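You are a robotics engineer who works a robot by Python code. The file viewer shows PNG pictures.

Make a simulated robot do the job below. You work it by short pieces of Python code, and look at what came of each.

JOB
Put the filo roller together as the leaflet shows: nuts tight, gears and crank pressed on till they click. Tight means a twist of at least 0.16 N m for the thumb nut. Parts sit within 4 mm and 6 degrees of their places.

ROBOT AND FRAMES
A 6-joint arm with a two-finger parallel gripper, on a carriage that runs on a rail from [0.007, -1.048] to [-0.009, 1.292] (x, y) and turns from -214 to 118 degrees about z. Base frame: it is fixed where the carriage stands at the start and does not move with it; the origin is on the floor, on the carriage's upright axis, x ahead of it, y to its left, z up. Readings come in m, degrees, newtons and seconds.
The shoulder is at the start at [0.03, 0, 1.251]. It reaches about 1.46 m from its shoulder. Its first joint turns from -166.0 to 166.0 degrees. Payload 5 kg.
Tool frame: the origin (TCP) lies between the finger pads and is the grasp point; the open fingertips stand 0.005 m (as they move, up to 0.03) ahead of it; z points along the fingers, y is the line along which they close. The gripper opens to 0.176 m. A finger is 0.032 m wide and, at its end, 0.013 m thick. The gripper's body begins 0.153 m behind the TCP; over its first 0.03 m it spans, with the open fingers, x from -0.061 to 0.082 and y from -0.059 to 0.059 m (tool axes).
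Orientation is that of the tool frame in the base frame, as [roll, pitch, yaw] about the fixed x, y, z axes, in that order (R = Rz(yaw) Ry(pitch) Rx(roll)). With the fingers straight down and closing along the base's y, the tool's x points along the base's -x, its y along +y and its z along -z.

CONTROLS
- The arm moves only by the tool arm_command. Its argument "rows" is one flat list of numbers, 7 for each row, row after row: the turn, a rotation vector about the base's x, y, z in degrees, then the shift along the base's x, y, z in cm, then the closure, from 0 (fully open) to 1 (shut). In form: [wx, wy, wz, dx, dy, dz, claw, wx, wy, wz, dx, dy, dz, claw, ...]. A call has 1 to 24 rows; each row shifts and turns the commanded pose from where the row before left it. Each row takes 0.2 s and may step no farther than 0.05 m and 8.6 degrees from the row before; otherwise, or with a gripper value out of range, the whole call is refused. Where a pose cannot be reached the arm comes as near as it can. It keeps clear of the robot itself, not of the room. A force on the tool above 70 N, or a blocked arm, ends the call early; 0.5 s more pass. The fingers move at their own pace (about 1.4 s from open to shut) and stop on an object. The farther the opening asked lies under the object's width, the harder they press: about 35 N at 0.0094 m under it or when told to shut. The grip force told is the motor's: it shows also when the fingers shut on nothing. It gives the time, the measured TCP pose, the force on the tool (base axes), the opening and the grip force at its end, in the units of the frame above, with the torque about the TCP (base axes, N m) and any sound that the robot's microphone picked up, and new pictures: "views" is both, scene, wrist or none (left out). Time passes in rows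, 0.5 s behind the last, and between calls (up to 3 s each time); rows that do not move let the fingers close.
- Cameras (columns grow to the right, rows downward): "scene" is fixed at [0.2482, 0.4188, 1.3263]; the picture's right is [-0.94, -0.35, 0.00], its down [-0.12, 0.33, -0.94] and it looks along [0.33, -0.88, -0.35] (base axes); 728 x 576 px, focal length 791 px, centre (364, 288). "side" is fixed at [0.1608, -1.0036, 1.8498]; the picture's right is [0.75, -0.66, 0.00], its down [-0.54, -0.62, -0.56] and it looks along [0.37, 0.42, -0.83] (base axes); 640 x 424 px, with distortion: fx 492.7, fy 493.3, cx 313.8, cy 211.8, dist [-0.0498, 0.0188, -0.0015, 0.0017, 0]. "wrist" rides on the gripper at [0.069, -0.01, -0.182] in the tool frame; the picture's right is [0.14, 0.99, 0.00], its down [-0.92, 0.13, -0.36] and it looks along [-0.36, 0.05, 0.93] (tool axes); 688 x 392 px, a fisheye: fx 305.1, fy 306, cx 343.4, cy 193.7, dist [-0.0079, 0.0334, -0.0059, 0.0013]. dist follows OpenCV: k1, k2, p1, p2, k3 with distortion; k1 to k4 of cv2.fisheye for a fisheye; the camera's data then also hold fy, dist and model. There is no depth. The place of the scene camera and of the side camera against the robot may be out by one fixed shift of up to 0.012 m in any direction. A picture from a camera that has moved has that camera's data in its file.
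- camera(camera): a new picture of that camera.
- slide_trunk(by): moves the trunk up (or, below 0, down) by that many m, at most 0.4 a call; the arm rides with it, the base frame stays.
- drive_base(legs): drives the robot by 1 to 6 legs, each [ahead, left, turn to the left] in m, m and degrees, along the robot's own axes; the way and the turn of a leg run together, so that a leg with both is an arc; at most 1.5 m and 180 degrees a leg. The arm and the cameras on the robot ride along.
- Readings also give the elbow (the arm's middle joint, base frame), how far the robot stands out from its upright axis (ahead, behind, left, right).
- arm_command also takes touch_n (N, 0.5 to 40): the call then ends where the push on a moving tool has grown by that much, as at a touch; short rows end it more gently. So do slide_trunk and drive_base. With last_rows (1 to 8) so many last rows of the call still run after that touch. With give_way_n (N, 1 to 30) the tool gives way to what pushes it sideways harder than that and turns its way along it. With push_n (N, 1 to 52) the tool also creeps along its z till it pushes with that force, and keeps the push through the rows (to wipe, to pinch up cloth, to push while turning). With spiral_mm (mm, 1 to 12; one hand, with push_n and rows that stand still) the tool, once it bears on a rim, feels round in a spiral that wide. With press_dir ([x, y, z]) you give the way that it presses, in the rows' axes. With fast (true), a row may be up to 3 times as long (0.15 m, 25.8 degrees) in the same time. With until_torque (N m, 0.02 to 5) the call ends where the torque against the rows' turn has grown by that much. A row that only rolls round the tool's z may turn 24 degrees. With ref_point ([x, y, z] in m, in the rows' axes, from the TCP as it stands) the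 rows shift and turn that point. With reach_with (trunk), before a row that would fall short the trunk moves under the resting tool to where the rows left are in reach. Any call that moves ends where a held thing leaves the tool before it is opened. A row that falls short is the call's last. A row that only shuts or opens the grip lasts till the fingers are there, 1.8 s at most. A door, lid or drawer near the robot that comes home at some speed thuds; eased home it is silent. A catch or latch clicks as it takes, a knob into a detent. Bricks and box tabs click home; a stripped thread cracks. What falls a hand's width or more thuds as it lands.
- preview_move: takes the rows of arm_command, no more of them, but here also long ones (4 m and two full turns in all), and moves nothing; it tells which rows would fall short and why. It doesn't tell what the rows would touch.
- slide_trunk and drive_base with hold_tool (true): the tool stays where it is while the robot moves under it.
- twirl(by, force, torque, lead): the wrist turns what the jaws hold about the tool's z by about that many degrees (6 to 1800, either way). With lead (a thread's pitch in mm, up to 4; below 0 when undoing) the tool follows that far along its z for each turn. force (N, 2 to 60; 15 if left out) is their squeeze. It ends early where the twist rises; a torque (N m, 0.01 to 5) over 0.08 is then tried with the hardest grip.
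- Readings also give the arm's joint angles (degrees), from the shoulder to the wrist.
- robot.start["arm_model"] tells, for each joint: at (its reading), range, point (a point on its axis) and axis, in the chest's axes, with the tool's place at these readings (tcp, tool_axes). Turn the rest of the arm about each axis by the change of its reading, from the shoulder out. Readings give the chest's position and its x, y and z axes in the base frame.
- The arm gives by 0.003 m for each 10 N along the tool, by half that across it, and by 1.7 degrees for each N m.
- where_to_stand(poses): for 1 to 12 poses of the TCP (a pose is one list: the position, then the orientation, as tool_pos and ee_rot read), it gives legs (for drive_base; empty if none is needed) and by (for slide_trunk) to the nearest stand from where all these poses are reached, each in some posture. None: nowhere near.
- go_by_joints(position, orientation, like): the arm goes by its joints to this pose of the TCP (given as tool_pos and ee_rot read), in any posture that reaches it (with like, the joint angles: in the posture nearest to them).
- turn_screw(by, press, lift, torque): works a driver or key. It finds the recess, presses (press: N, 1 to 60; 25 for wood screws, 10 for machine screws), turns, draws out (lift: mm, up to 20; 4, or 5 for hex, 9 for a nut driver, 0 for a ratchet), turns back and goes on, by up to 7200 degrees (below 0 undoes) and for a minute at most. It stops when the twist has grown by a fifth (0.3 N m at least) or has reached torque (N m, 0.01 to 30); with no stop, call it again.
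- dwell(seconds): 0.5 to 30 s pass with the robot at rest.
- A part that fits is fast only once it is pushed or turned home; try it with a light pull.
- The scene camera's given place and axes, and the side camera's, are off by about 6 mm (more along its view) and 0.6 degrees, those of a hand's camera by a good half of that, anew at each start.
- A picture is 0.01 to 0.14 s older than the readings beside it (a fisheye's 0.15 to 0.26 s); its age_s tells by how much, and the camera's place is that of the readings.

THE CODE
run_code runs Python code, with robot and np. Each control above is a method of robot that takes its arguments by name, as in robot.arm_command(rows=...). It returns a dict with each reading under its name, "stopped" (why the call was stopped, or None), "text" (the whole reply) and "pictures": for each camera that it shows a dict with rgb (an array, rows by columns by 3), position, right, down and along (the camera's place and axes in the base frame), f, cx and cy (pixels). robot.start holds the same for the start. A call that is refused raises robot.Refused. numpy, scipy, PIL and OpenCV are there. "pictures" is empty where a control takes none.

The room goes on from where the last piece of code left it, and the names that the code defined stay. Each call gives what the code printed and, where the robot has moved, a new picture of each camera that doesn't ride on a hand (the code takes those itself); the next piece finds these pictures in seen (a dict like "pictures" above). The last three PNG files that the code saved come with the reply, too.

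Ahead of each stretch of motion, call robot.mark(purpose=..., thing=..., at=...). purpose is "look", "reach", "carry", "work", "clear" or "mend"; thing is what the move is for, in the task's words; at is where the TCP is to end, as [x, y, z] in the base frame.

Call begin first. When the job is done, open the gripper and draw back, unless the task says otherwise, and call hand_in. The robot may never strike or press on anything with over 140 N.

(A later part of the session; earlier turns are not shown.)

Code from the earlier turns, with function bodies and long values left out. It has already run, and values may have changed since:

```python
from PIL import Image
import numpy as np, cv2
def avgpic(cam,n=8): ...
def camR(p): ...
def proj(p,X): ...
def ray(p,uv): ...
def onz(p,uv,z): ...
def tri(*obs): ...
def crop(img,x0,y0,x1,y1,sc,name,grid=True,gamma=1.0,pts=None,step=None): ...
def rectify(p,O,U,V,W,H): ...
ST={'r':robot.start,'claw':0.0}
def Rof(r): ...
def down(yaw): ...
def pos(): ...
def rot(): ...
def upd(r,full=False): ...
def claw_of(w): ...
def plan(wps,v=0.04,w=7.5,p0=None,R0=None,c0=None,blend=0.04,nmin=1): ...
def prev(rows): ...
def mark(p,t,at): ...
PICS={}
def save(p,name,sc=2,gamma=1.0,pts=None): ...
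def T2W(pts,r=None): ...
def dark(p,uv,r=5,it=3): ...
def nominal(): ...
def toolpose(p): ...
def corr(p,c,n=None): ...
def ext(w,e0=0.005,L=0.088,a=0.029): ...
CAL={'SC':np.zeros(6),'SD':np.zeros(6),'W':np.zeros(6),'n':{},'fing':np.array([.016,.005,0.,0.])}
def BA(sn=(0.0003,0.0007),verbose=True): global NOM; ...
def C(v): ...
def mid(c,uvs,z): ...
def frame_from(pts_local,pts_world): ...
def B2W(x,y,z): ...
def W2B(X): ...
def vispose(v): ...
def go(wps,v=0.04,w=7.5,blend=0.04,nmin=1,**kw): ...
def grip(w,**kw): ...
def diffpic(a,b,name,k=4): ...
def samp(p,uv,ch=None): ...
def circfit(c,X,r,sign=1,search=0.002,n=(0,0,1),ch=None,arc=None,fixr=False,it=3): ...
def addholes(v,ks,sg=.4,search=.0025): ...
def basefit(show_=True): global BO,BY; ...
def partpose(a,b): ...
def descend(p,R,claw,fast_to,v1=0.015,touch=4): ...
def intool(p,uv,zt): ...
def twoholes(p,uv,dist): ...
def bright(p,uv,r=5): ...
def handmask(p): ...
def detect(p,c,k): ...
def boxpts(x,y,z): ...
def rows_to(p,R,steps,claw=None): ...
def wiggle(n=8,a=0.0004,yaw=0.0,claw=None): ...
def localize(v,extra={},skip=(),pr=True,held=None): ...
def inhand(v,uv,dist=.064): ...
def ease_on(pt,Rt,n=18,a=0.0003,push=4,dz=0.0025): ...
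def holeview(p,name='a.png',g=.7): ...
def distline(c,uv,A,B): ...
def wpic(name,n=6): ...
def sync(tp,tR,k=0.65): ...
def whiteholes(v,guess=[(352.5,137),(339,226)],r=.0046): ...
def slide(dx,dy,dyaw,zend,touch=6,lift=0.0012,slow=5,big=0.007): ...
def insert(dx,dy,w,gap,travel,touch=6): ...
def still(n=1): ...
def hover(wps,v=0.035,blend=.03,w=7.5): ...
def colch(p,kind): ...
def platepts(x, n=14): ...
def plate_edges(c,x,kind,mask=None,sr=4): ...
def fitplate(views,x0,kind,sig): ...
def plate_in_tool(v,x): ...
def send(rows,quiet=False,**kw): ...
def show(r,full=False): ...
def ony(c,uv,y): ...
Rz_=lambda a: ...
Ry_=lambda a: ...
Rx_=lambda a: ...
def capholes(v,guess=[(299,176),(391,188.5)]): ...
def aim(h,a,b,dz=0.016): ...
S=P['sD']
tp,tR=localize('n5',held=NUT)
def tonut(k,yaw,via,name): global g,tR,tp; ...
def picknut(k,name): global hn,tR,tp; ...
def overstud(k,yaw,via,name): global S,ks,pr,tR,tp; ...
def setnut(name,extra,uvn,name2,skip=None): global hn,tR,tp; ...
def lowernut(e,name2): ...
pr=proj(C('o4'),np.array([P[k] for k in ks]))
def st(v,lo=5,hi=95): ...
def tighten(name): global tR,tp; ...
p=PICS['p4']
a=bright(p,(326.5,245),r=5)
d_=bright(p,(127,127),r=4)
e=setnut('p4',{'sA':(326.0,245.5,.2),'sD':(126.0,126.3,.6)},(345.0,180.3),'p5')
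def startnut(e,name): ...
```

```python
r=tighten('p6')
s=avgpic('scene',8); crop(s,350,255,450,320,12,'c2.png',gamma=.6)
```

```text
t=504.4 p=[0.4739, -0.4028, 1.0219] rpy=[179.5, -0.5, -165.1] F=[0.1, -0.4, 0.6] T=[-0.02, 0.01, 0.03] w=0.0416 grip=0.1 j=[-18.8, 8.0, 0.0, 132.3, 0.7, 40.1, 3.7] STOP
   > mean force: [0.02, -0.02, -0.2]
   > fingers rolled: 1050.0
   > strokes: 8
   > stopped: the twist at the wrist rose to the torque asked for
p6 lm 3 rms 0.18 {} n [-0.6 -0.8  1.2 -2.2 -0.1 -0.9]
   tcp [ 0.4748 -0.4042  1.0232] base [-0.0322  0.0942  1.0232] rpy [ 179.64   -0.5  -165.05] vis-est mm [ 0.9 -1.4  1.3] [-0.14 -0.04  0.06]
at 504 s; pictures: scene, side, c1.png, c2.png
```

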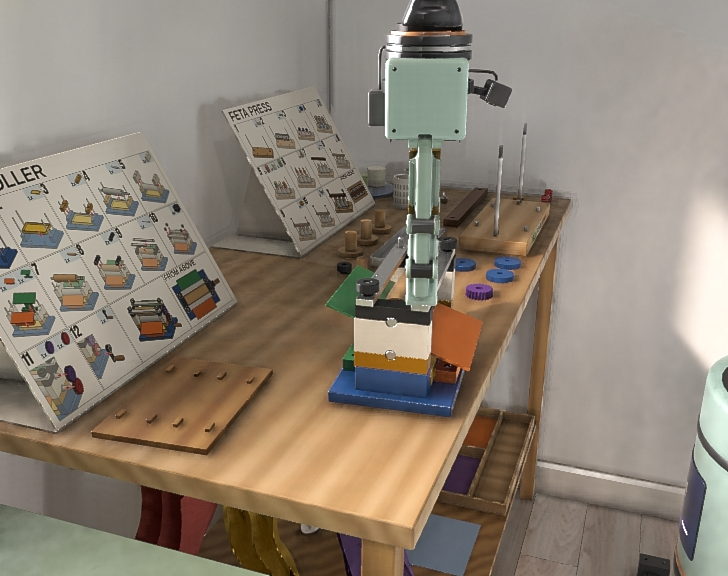

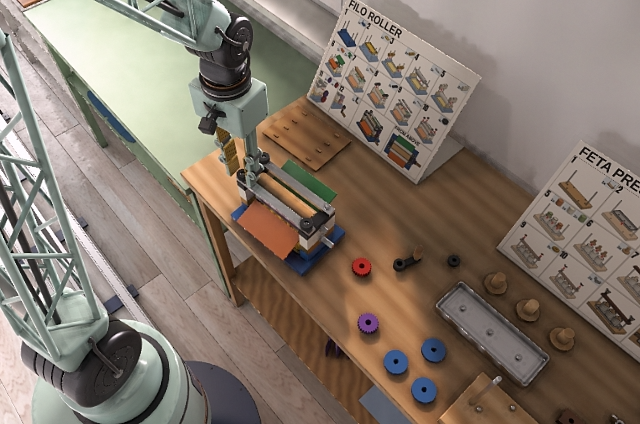

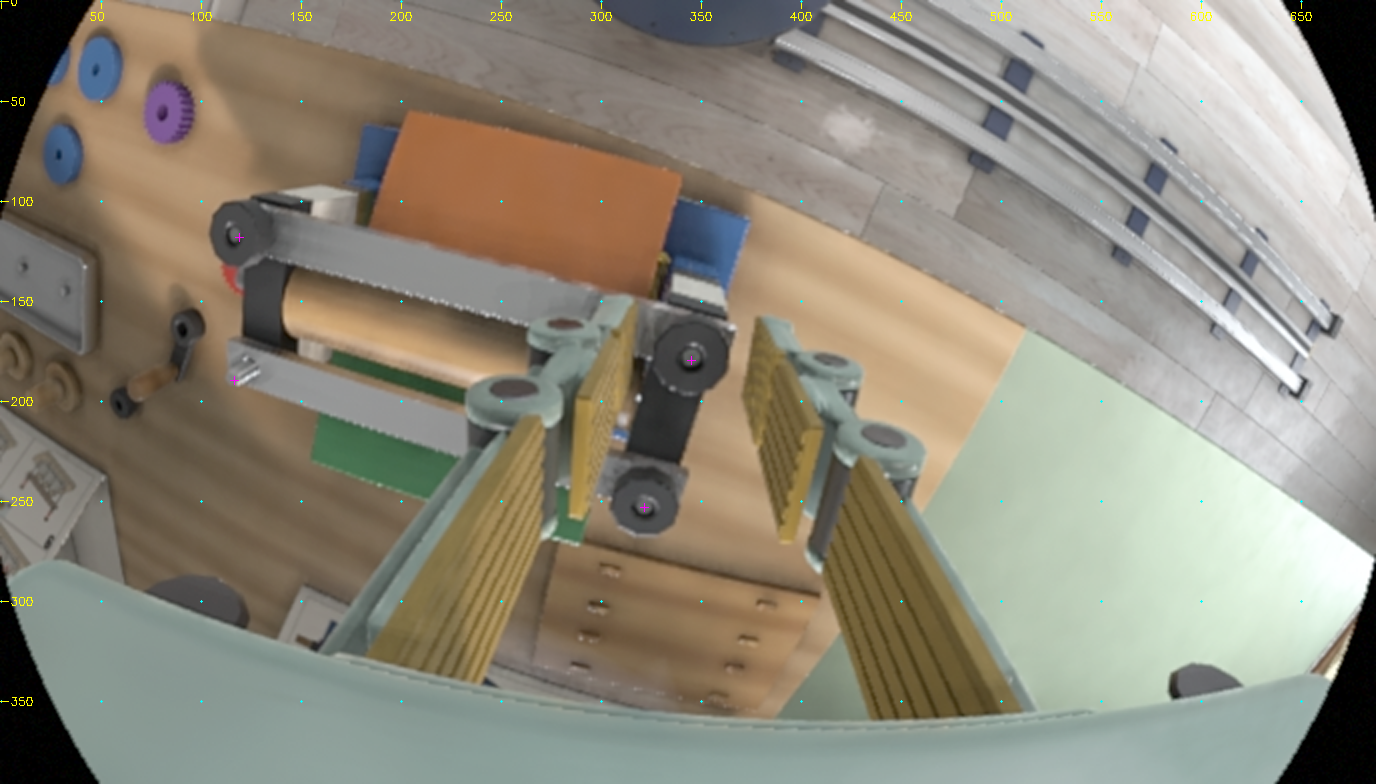

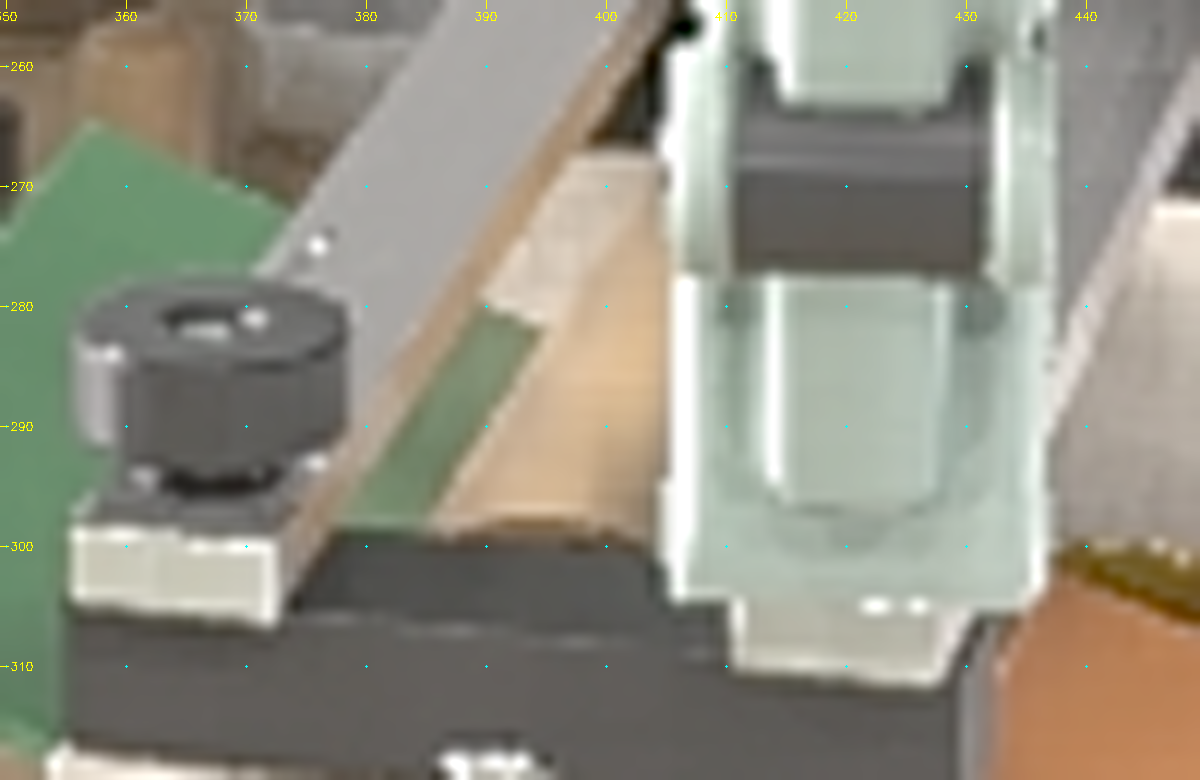

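```python
print('plunger',onz(C('p1'),[(157,139),(176,140)],0.857))
sync(tp,tR)
tonut('nutD',195,[(0.66,-0.68,1.055)],'q1')
```

```text
plunger [[ 0.7616 -0.9154  0.857 ]
 [ 0.7568 -0.8961  0.857 ]]
t=508.7 p=[0.7369, -0.8185, 0.9017] rpy=[-179.9, 0.1, -165.0] F=[-0.6, -0.3, -1.0] T=[0.03, 0.03, 0.01] w=0.0416 grip=0.1 j=[20.7, 34.7, 0.0, 104.3, 0.0, 41.0, -35.3] 
q1 lm 2 rms 0.13 {} n [ 2.8  0.7  0.2  0.5 -0.6 -0.8]
   tcp [ 0.7382 -0.8184  0.9032] base [ 0.1854 -0.3458  0.9032] rpy [-179.97    0.05 -164.97] vis-est mm [1.6 1.4 0.2] [-0.02 -0.05  0.03]
nut at [ 0.7357 -0.8185  0.8644] [ 0.7366 -0.8199  0.8644]
at 509 s; pictures: scene, side, n1.png
```

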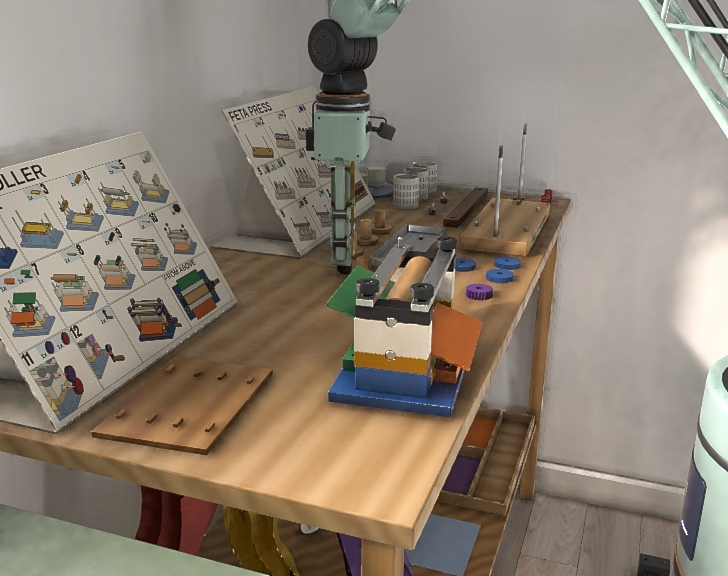

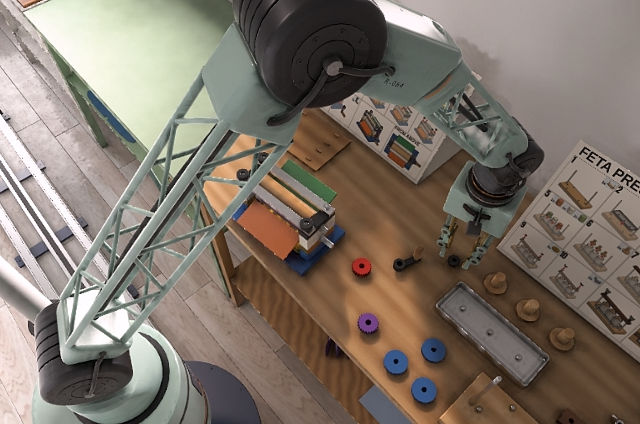

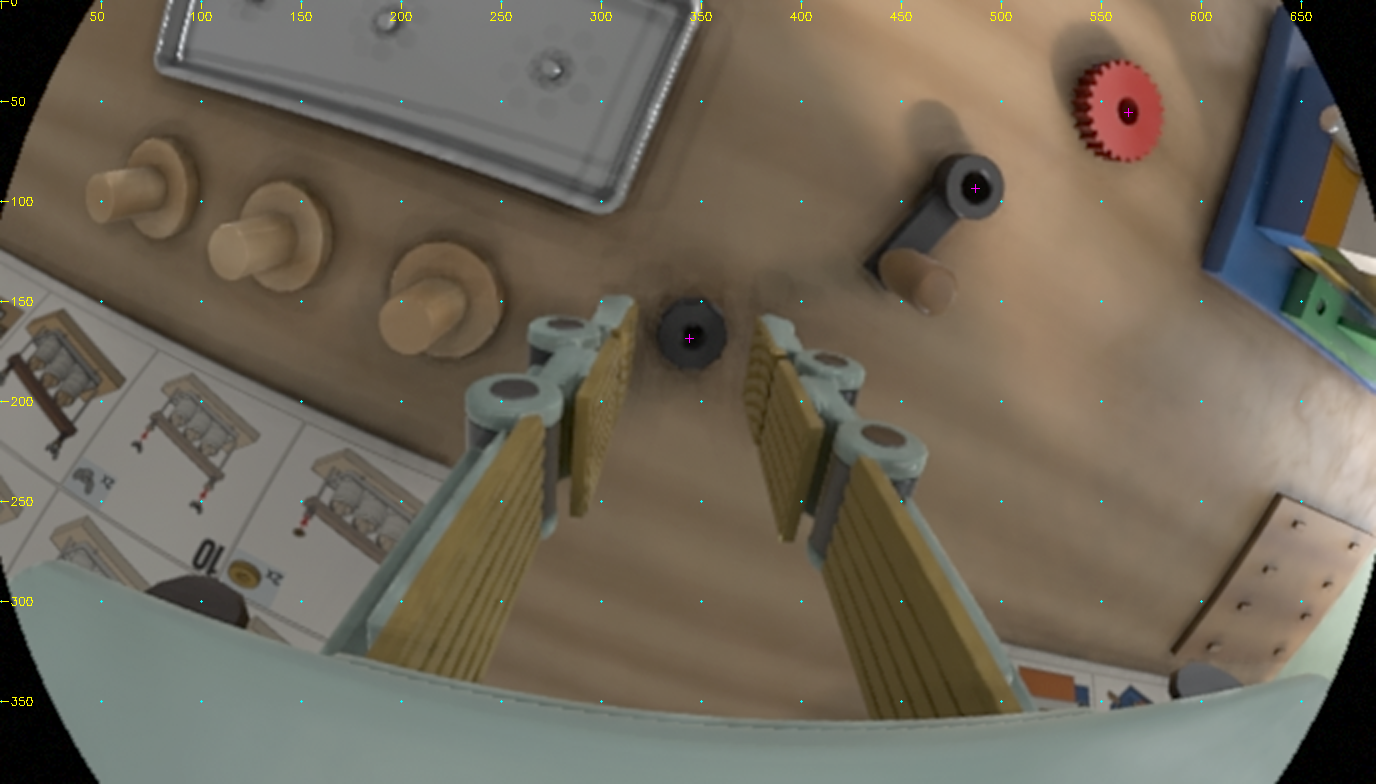

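```python
g=np.array([0.7357,-0.8185,.8644])
r=picknut('nutD','q2')
if 0.024<r['width']<0.029:
    overstud('sC',195,[(0.68,-0.745,1.045)],'q3')
    save(PICS['q3'],'n1.png',gamma=.7,pts=pr)
    crop(PICS['q3'],305,60,405,205,9,'c1.png',gamma=.6,pts=pr)
    crop(PICS['q3'],520,130,620,240,9,'c2.png',gamma=.6,pts=pr)
```

```text
t=510.9 p=[0.7344, -0.8187, 0.8832] rpy=[-179.9, 0.1, -165.1] F=[-0.6, 1.2, 0.0] T=[-0.02, -0.03, 0.01] w=0.0272 grip=34.7 j=[20.7, 35.7, 0.0, 105.3, 0.0, 38.8, -35.3] 
   > mean force: [0.17, 0.13, -0.09]
q2 lm 2 rms 0.14 {} n [ 0.  -0.3 -0.9 -0.6 -0.3  0. ]
   tcp [ 0.7359 -0.8187  0.882 ] base [ 0.183  -0.3459  0.882 ] rpy [-179.96    0.14 -165.07] vis-est mm [ 0.2 -0.2 -1.5] [-0.   -0.14 -0.09]
hole (np.float64(345.8015717169225), np.float64(180.11787804227254))
[-0.0003  0.0006  0.019 ]
t=514.1 p=[0.5573, -0.5856, 1.0424] rpy=[179.7, -0.2, -165.1] F=[0.0, 0.0, -0.4] T=[-0.02, -0.05, 0.0] w=0.0272 grip=34.3 j=[3.4, 10.9, 0.0, 125.1, 0.2, 44.2, -18.0] 
q3 lm 4 rms 0.13 {} n [ 1.3 -0.9  1.  -1.8 -1.2 -0.3]
   tcp [ 0.5594 -0.5862  1.0426] base [ 0.0325 -0.0958  1.0426] rpy [ 179.86   -0.17 -165.08] vis-est mm [ 0.  -0.4  2.3] [ 0.09  0.2  -0.08]
[[534.0532 228.0213]
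 [562.7781 167.5073]
 [346.1358 170.6274]
 [371.7123  90.1458]]
at 514 s; pictures: scene, side, n1.png, c1.png, c2.png
```

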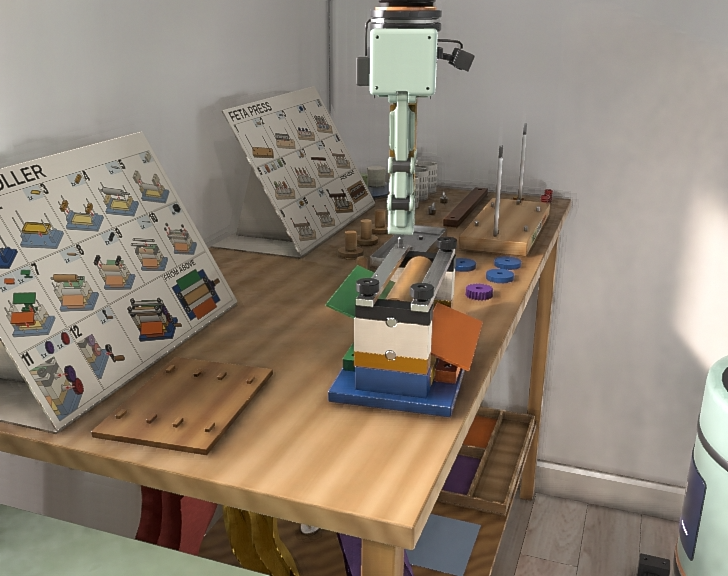

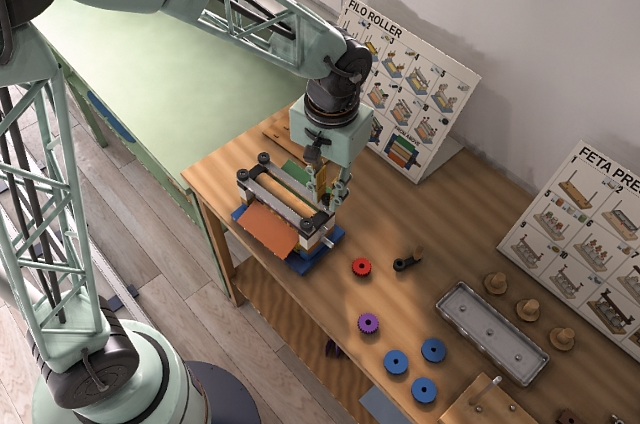

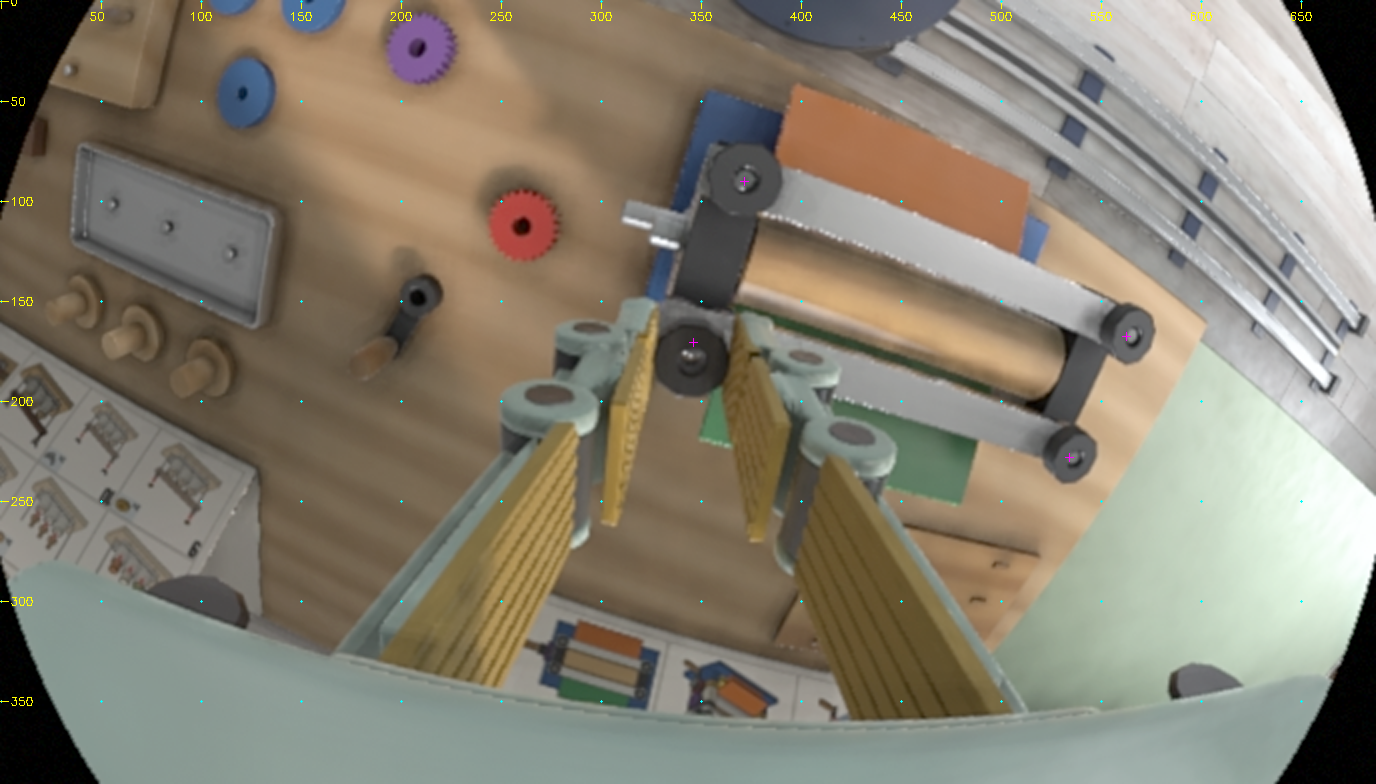

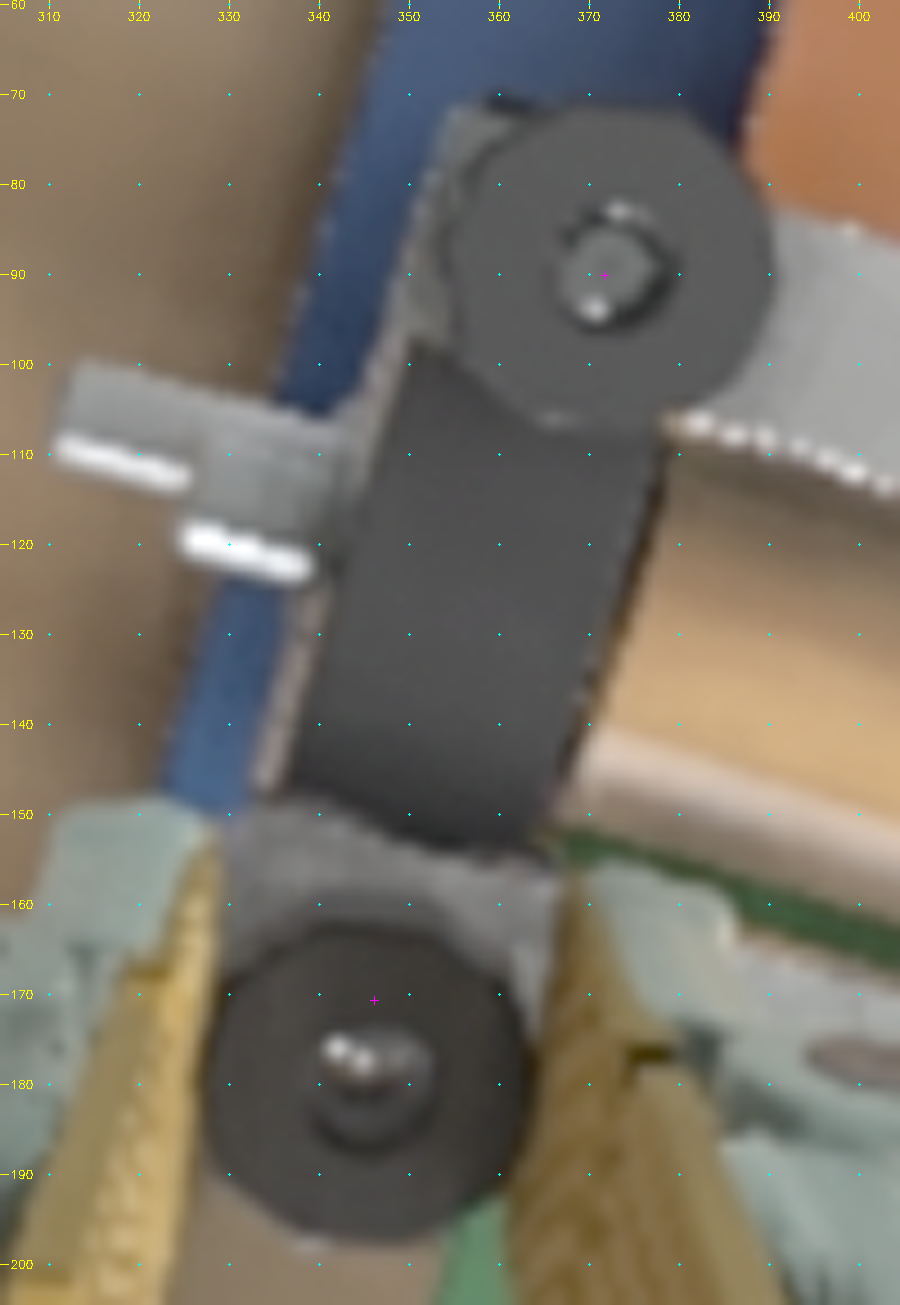

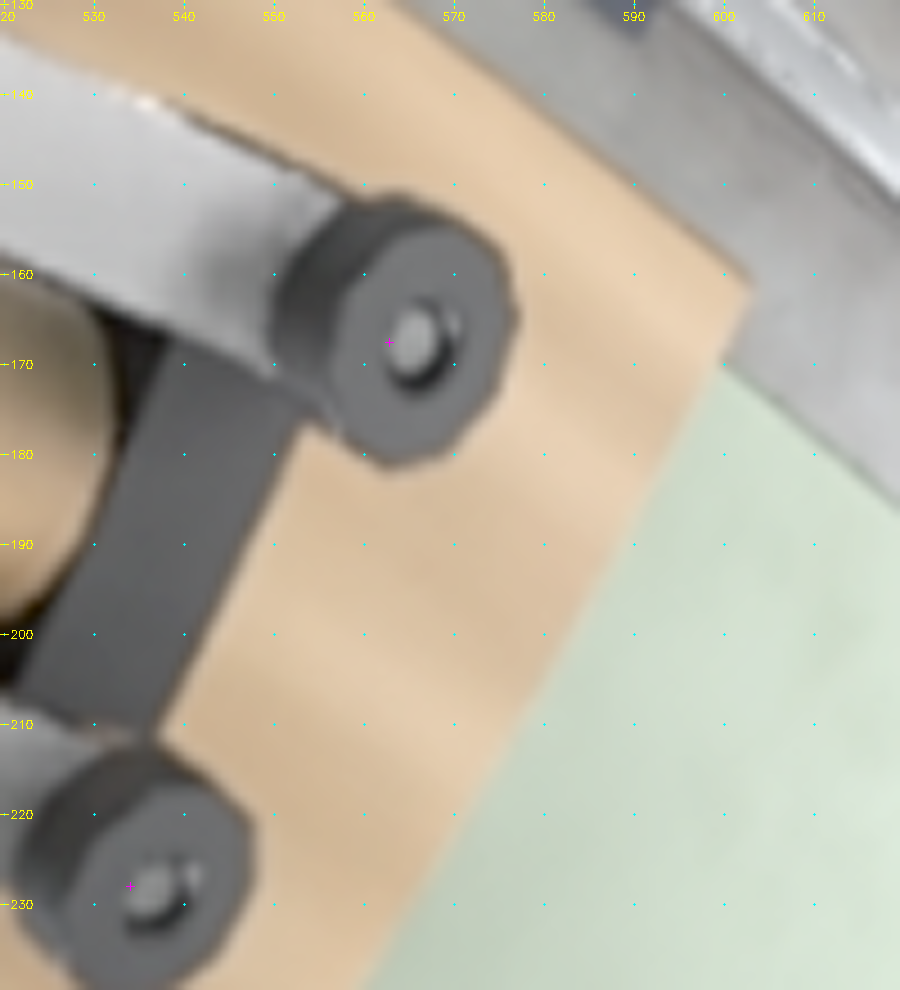

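```python
e=setnut('q3',{'sD':(372.5,89.8,.2),'sB':(565.3,167.5,.5),'sA':(536.0,228.3,.5)},(345.2,180.1),'q4')
e[2]=min(e[2],0)-0.0015
r=lowernut(e,'q4')
crop(PICS['q4'],305,60,405,205,9,'c1.png',gamma=.6)
```

```text
q3 lm 3 rms 0.24 {} n [ 1.9 -1.2 -1.5 -1.3 -0.8 -2.1]
   tcp [ 0.5599 -0.5865  1.0402] base [ 0.0329 -0.0961  1.0402] rpy [ 179.82   -0.18 -165.18] vis-est mm [ 0.5 -0.7 -0.1] [ 0.12  0.22 -0.18]
shift mm [-0.4531  1.1888 -4.8568] pred [[346.7699 171.1647]]
t=517.1 p=[0.5569, -0.5855, 1.0248] rpy=[179.7, -0.2, -165.1] F=[0.5, 0.0, -0.2] T=[-0.05, -0.03, 0.0] w=0.027 grip=35.2 j=[3.3, 11.9, 0.0, 126.2, 0.2, 42.1, -18.1] STOP
   > stopped in row 13: the force on the tool changed by as much as was asked; the commanded pose now lies on the row's line, as far along as the tool got
at 517 s; pictures: scene, side, c1.png
```

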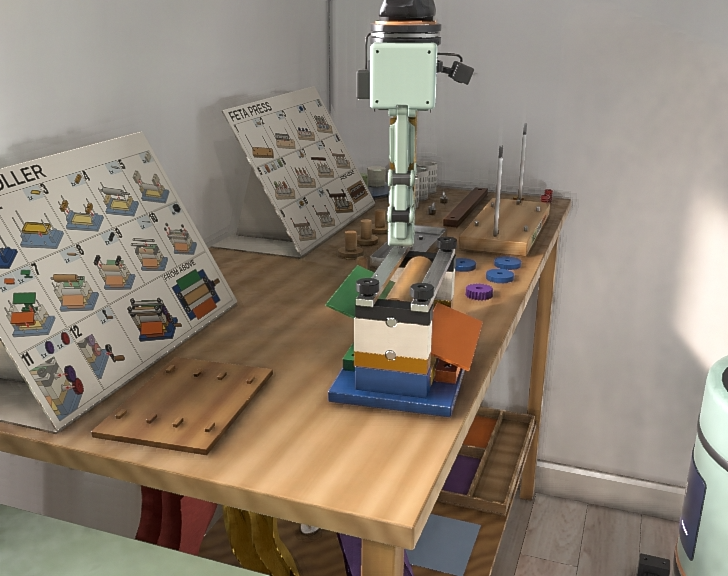

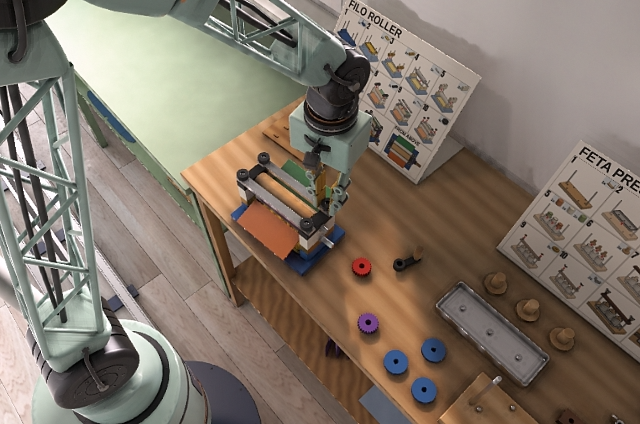

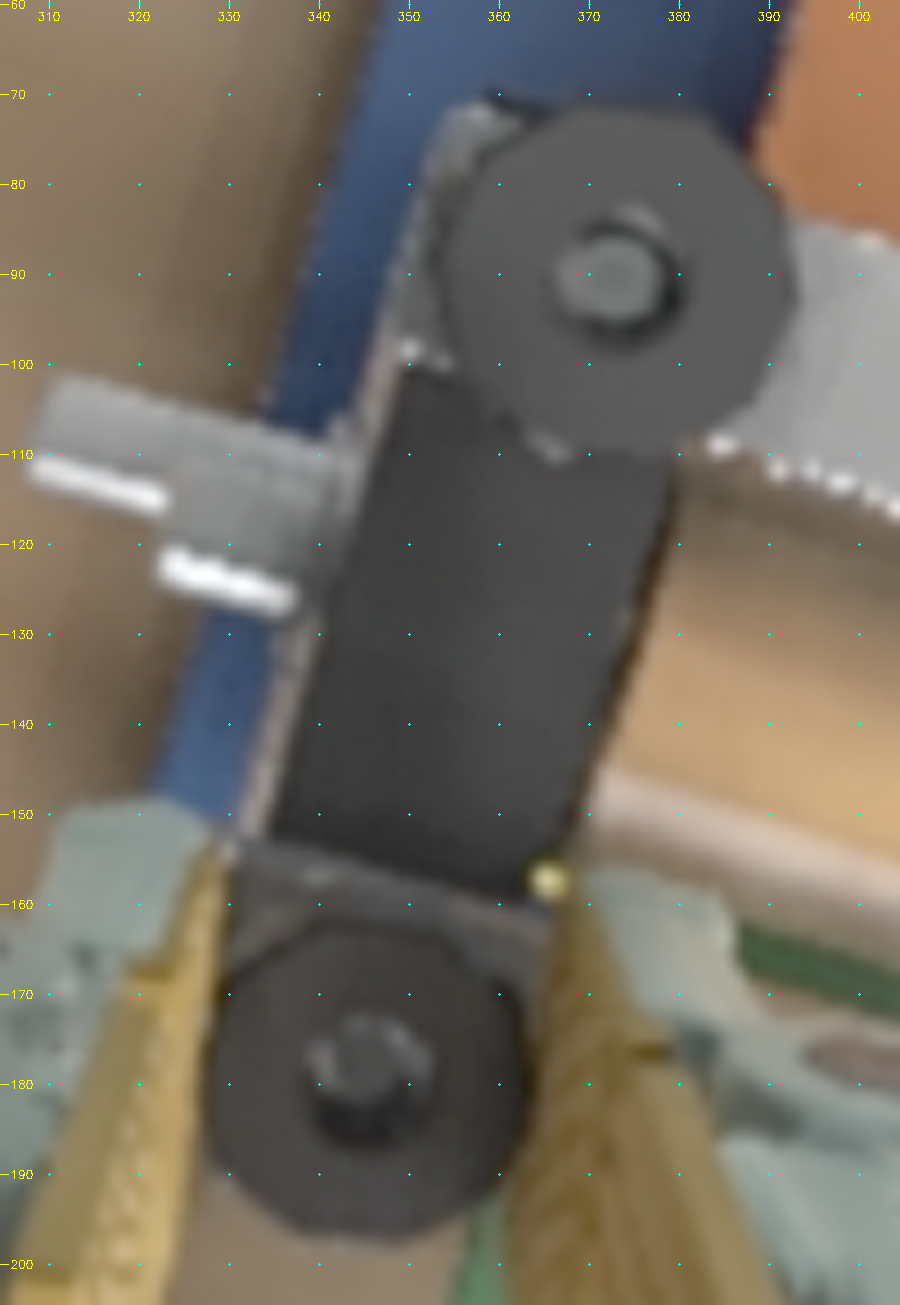

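```python
mark('work','thumb nut',[S[0],S[1],1.021])
r=tighten('q5')
s=avgpic('scene',8); crop(s,350,215,470,320,10,'c2.png',gamma=.6)
```

```text
t=580.5 p=[0.5578, -0.5847, 1.0219] rpy=[-179.9, -0.2, 83.2] F=[0.0, -0.2, -0.2] T=[0.02, -0.04, -0.01] w=0.0404 grip=0.1 j=[3.4, 12.1, 0.0, 126.5, 0.3, 41.4, 93.5] STOP
   > mean force: [0.27, -0.07, -0.04]
   > fingers rolled: 1022.0
   > strokes: 8
   > stopped: the twist at the wrist rose to the torque asked for
q5 lm 3 rms 0.16 {} n [ 0.1 -1.6  0.1 -0.5 -0.2  0.4]
   tcp [ 0.5582 -0.5859  1.0224] base [ 0.0313 -0.0953  1.0224] rpy [-179.93   -0.08   83.34] vis-est mm [ 0.4 -1.2  0.5] [-0.12 -0.02  0.14]
at 580 s; pictures: scene, side, c1.png, c2.png
```

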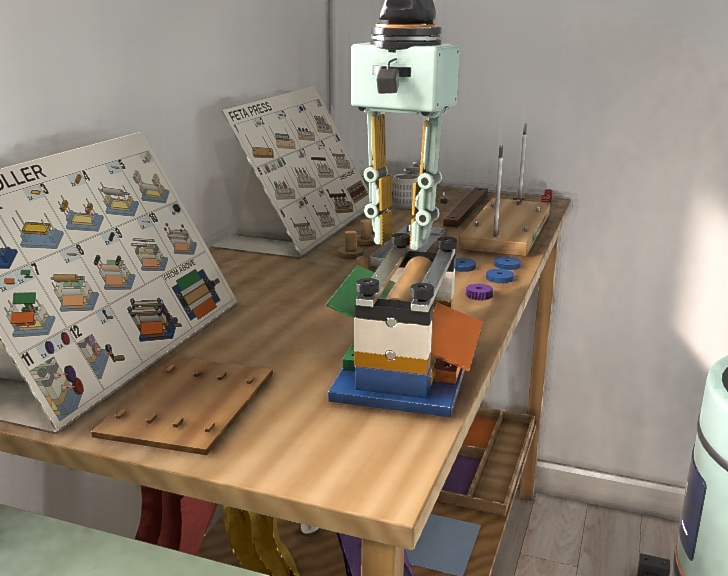

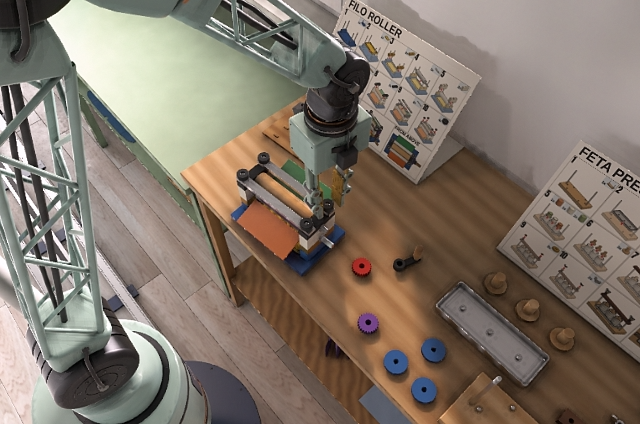

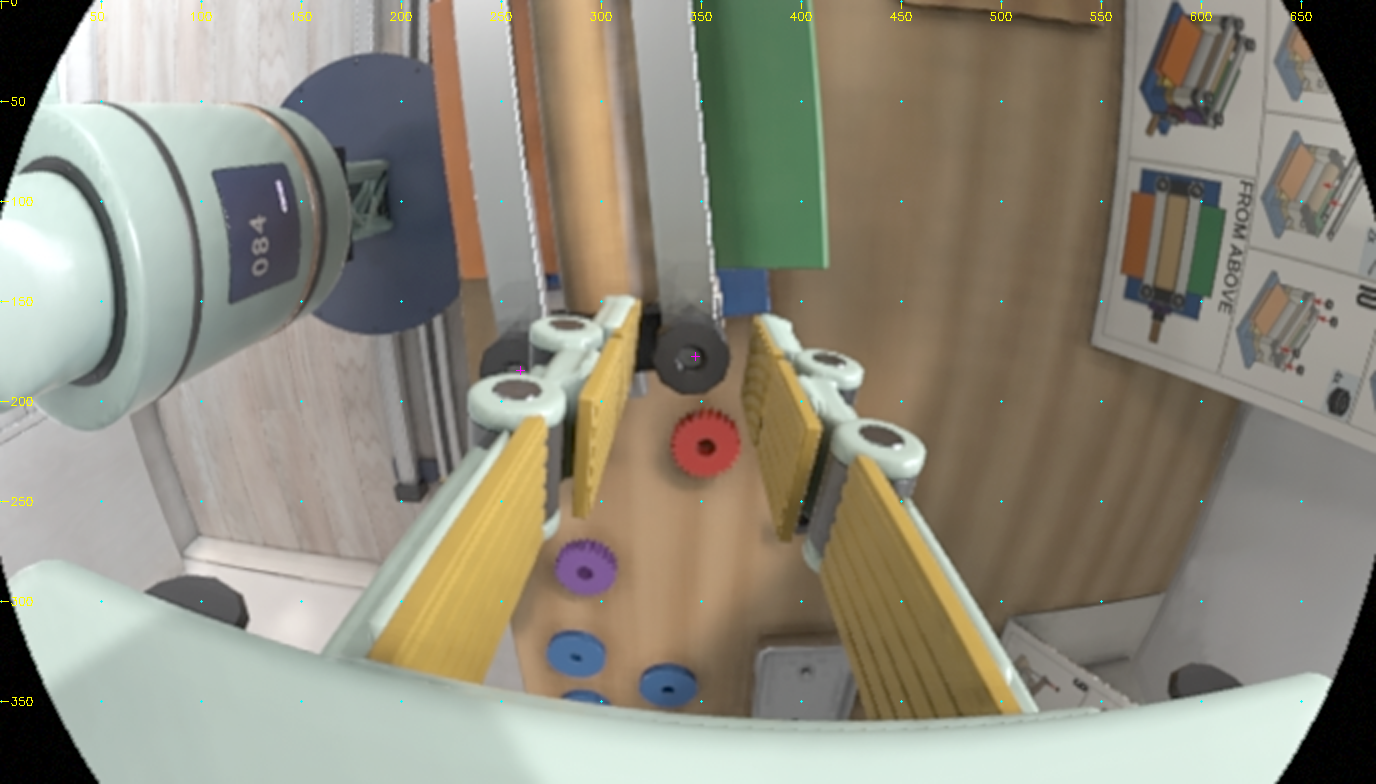

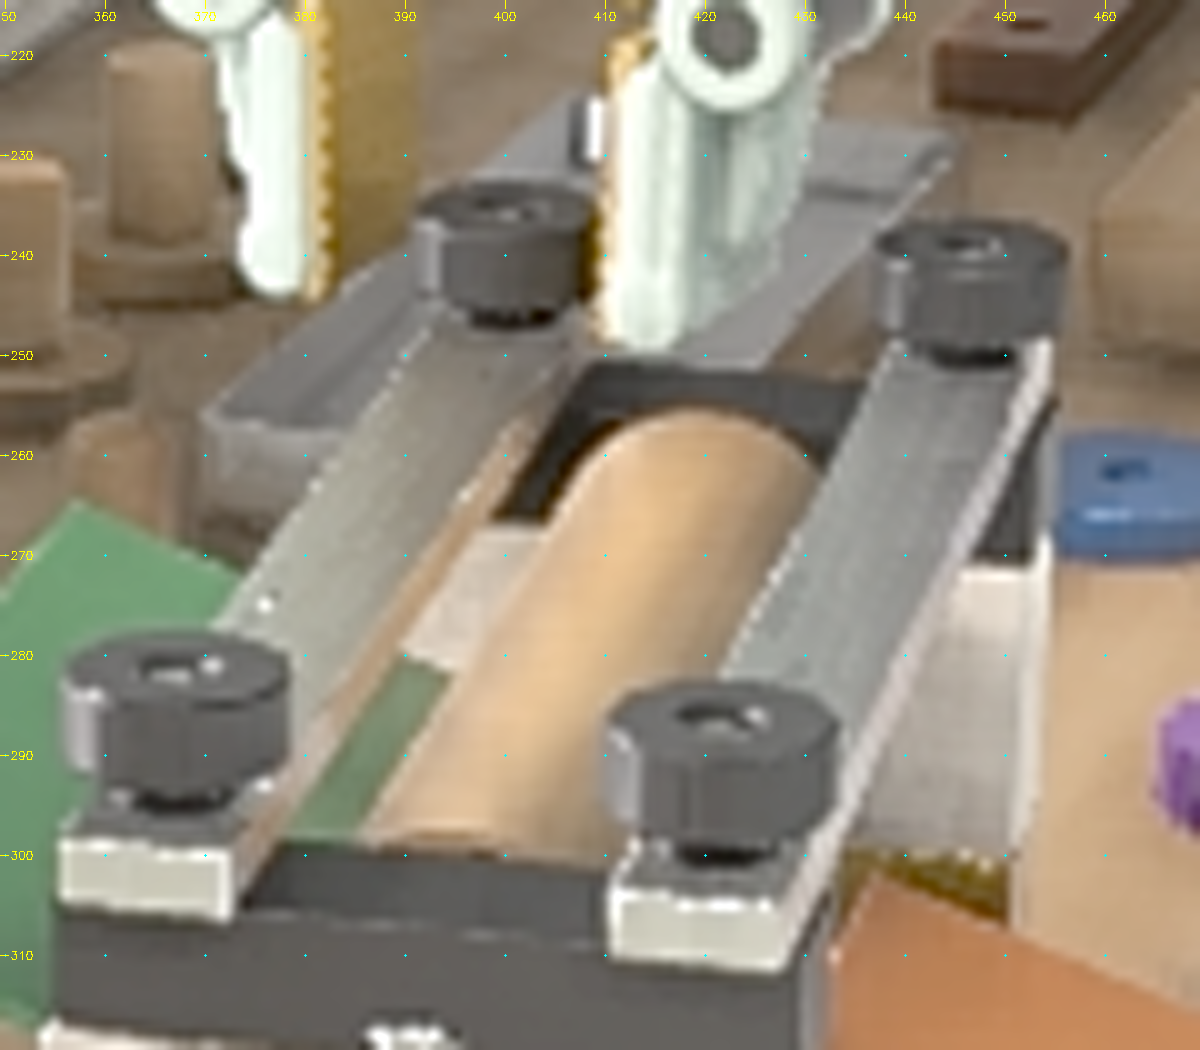

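```python
SCc=C(avgpic('scene',6)); SDc=C(avgpic('side',6))
print('rod1',tri((SCc,(500.5,146)),(SDc,(497.5,379))))
print('rod2 guess',onz(SCc,(524.5,124),1.07))
E={'lo':B2W(.0007,-.139,.920),'up':B2W(.0007,-.122,.961)}
tiles=[]
for v in('n1','o1','i1','h1'):
    pr=proj(C(v),np.array([E['lo'],E['up']])); m=pr.mean(0).round().astype(int); x0=min(m[0]-42,688-84); y0=m[1]-42
    print(v,pr.round(1).tolist()); crop(PICS[v],x0,y0,x0+84,y0+84,8,'t.png',gamma=.7,pts=pr); tiles.append(np.array(Image.open('t.png')))
Image.fromarray(np.vstack([np.hstack(tiles[:2]),np.hstack(tiles[2:])])).save('c1.png')
import os; os.remove('t.png')
```

```text
rod1 (array([ 0.5125, -1.0424,  1.05  ]), [array([0.5, 0.3]), array([ 0.4, -0.5])])
rod2 guess [ 0.4961 -1.1908  1.07  ]
n1 [[185.4, 251.2], [157.5, 304.3]]
o1 [[525.8, 256.8], [568.5, 295.1]]
i1 [[512.8, 165.9], [541.2, 218.9]]
h1 [[582.8, 176.5], [615.1, 224.3]]
at 580 s; pictures: c1.png
```

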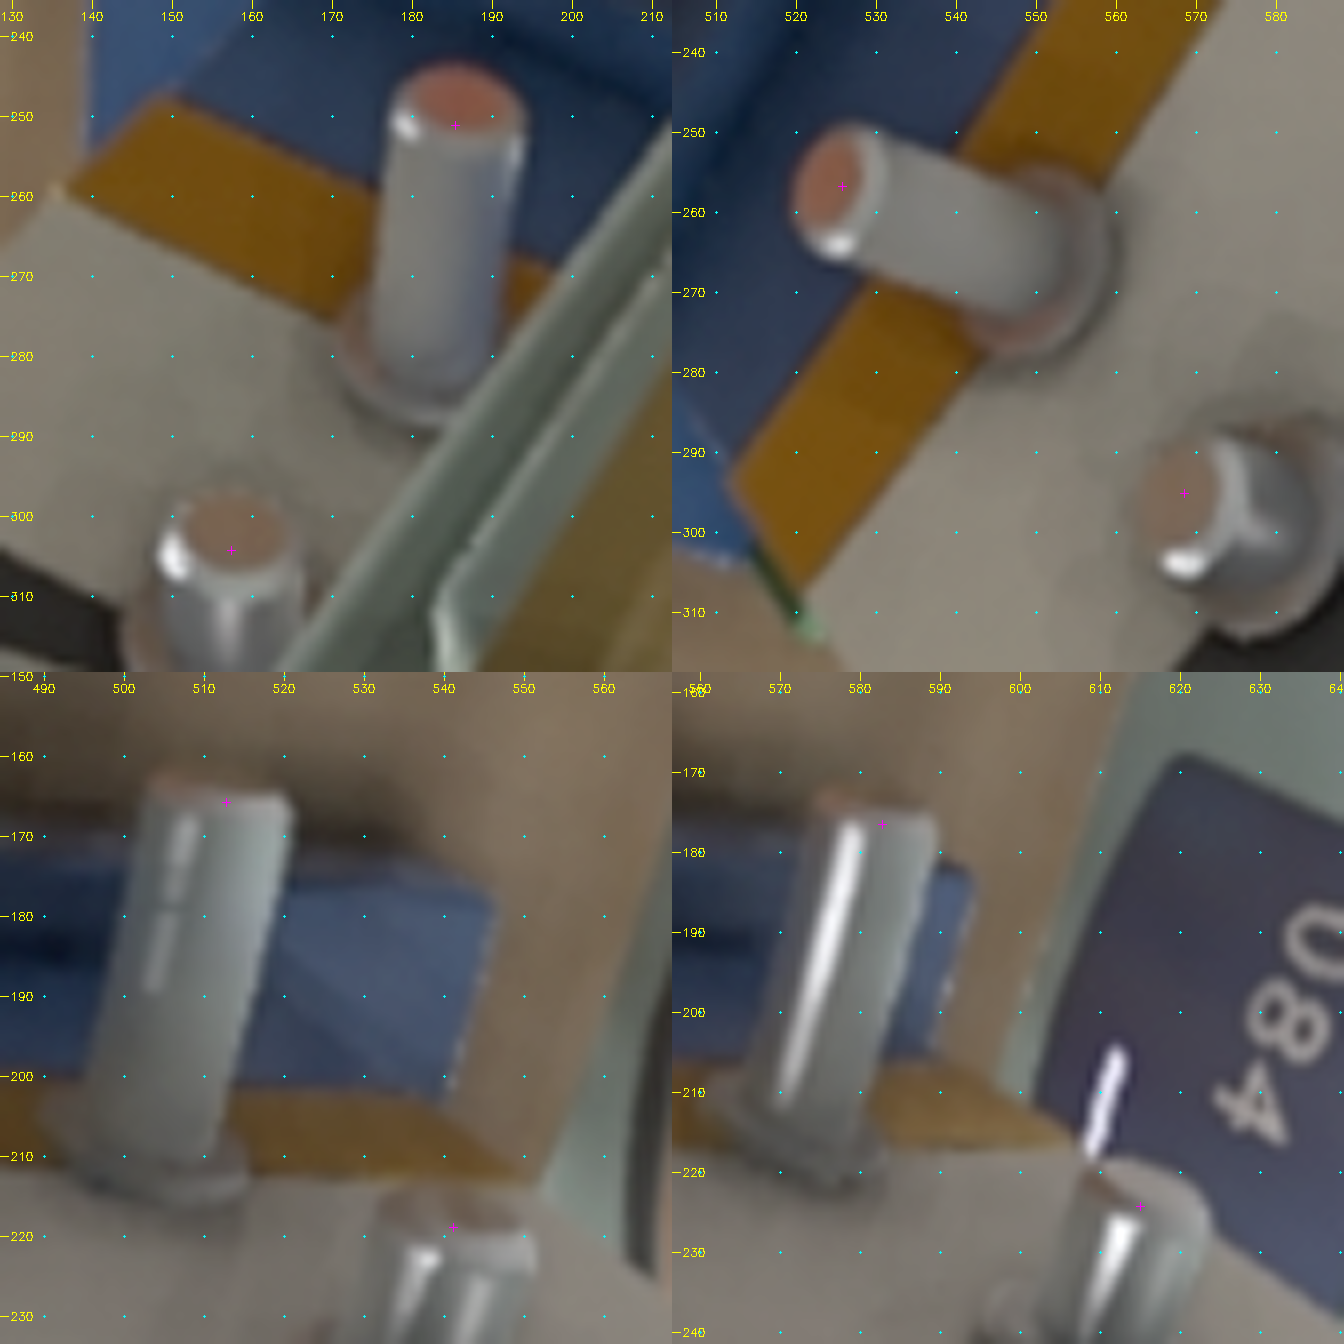

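```python
for k,ob in(('lo',dict(n1=(186.0,248.0),o1=(524.0,256.3),i1=(511.8,164.0),h1=(582,174.5))),('up',dict(n1=(157.7,301.7),o1=(568.0,295.0),i1=(541.0,217.0),h1=(615,222.5)))):
    X,e=tri(*[(C(v),uv_) for v,uv_ in ob.items()]); E[k]=X; print(k,X,W2B(X),e)
print('collar lo',W2B(tri((C('o1'),(547.5,266.3)),(C('i1'),(502.8,207.0)))[0]))
crop(PICS['o1'],320,40,400,115,9,'c1.png',gamma=.8)
crop(PICS['q1'],420,65,590,170,8,'c2.png',gamma=.6)
crop(PICS['p1'],340,25,435,130,9,'c3.png',gamma=.6)
```

```text
lo [ 0.533  -0.6337  0.9188] [ 0.0011 -0.1402  0.9188] [array([-0.2,  0.9]), array([-0.2, -0.3]), array([ 0. , -0.5]), array([-0.2, -0.1])]
up [ 0.531  -0.6166  0.9606] [ 0.0009 -0.123   0.9606] [array([-0.1,  1.1]), array([-0.8, -0.3]), array([ 0. , -0.2]), array([0., 0.])]
collar lo [ 0.0014 -0.1111  0.9202]
at 580 s; pictures: c1.png, c2.png, c3.png
```

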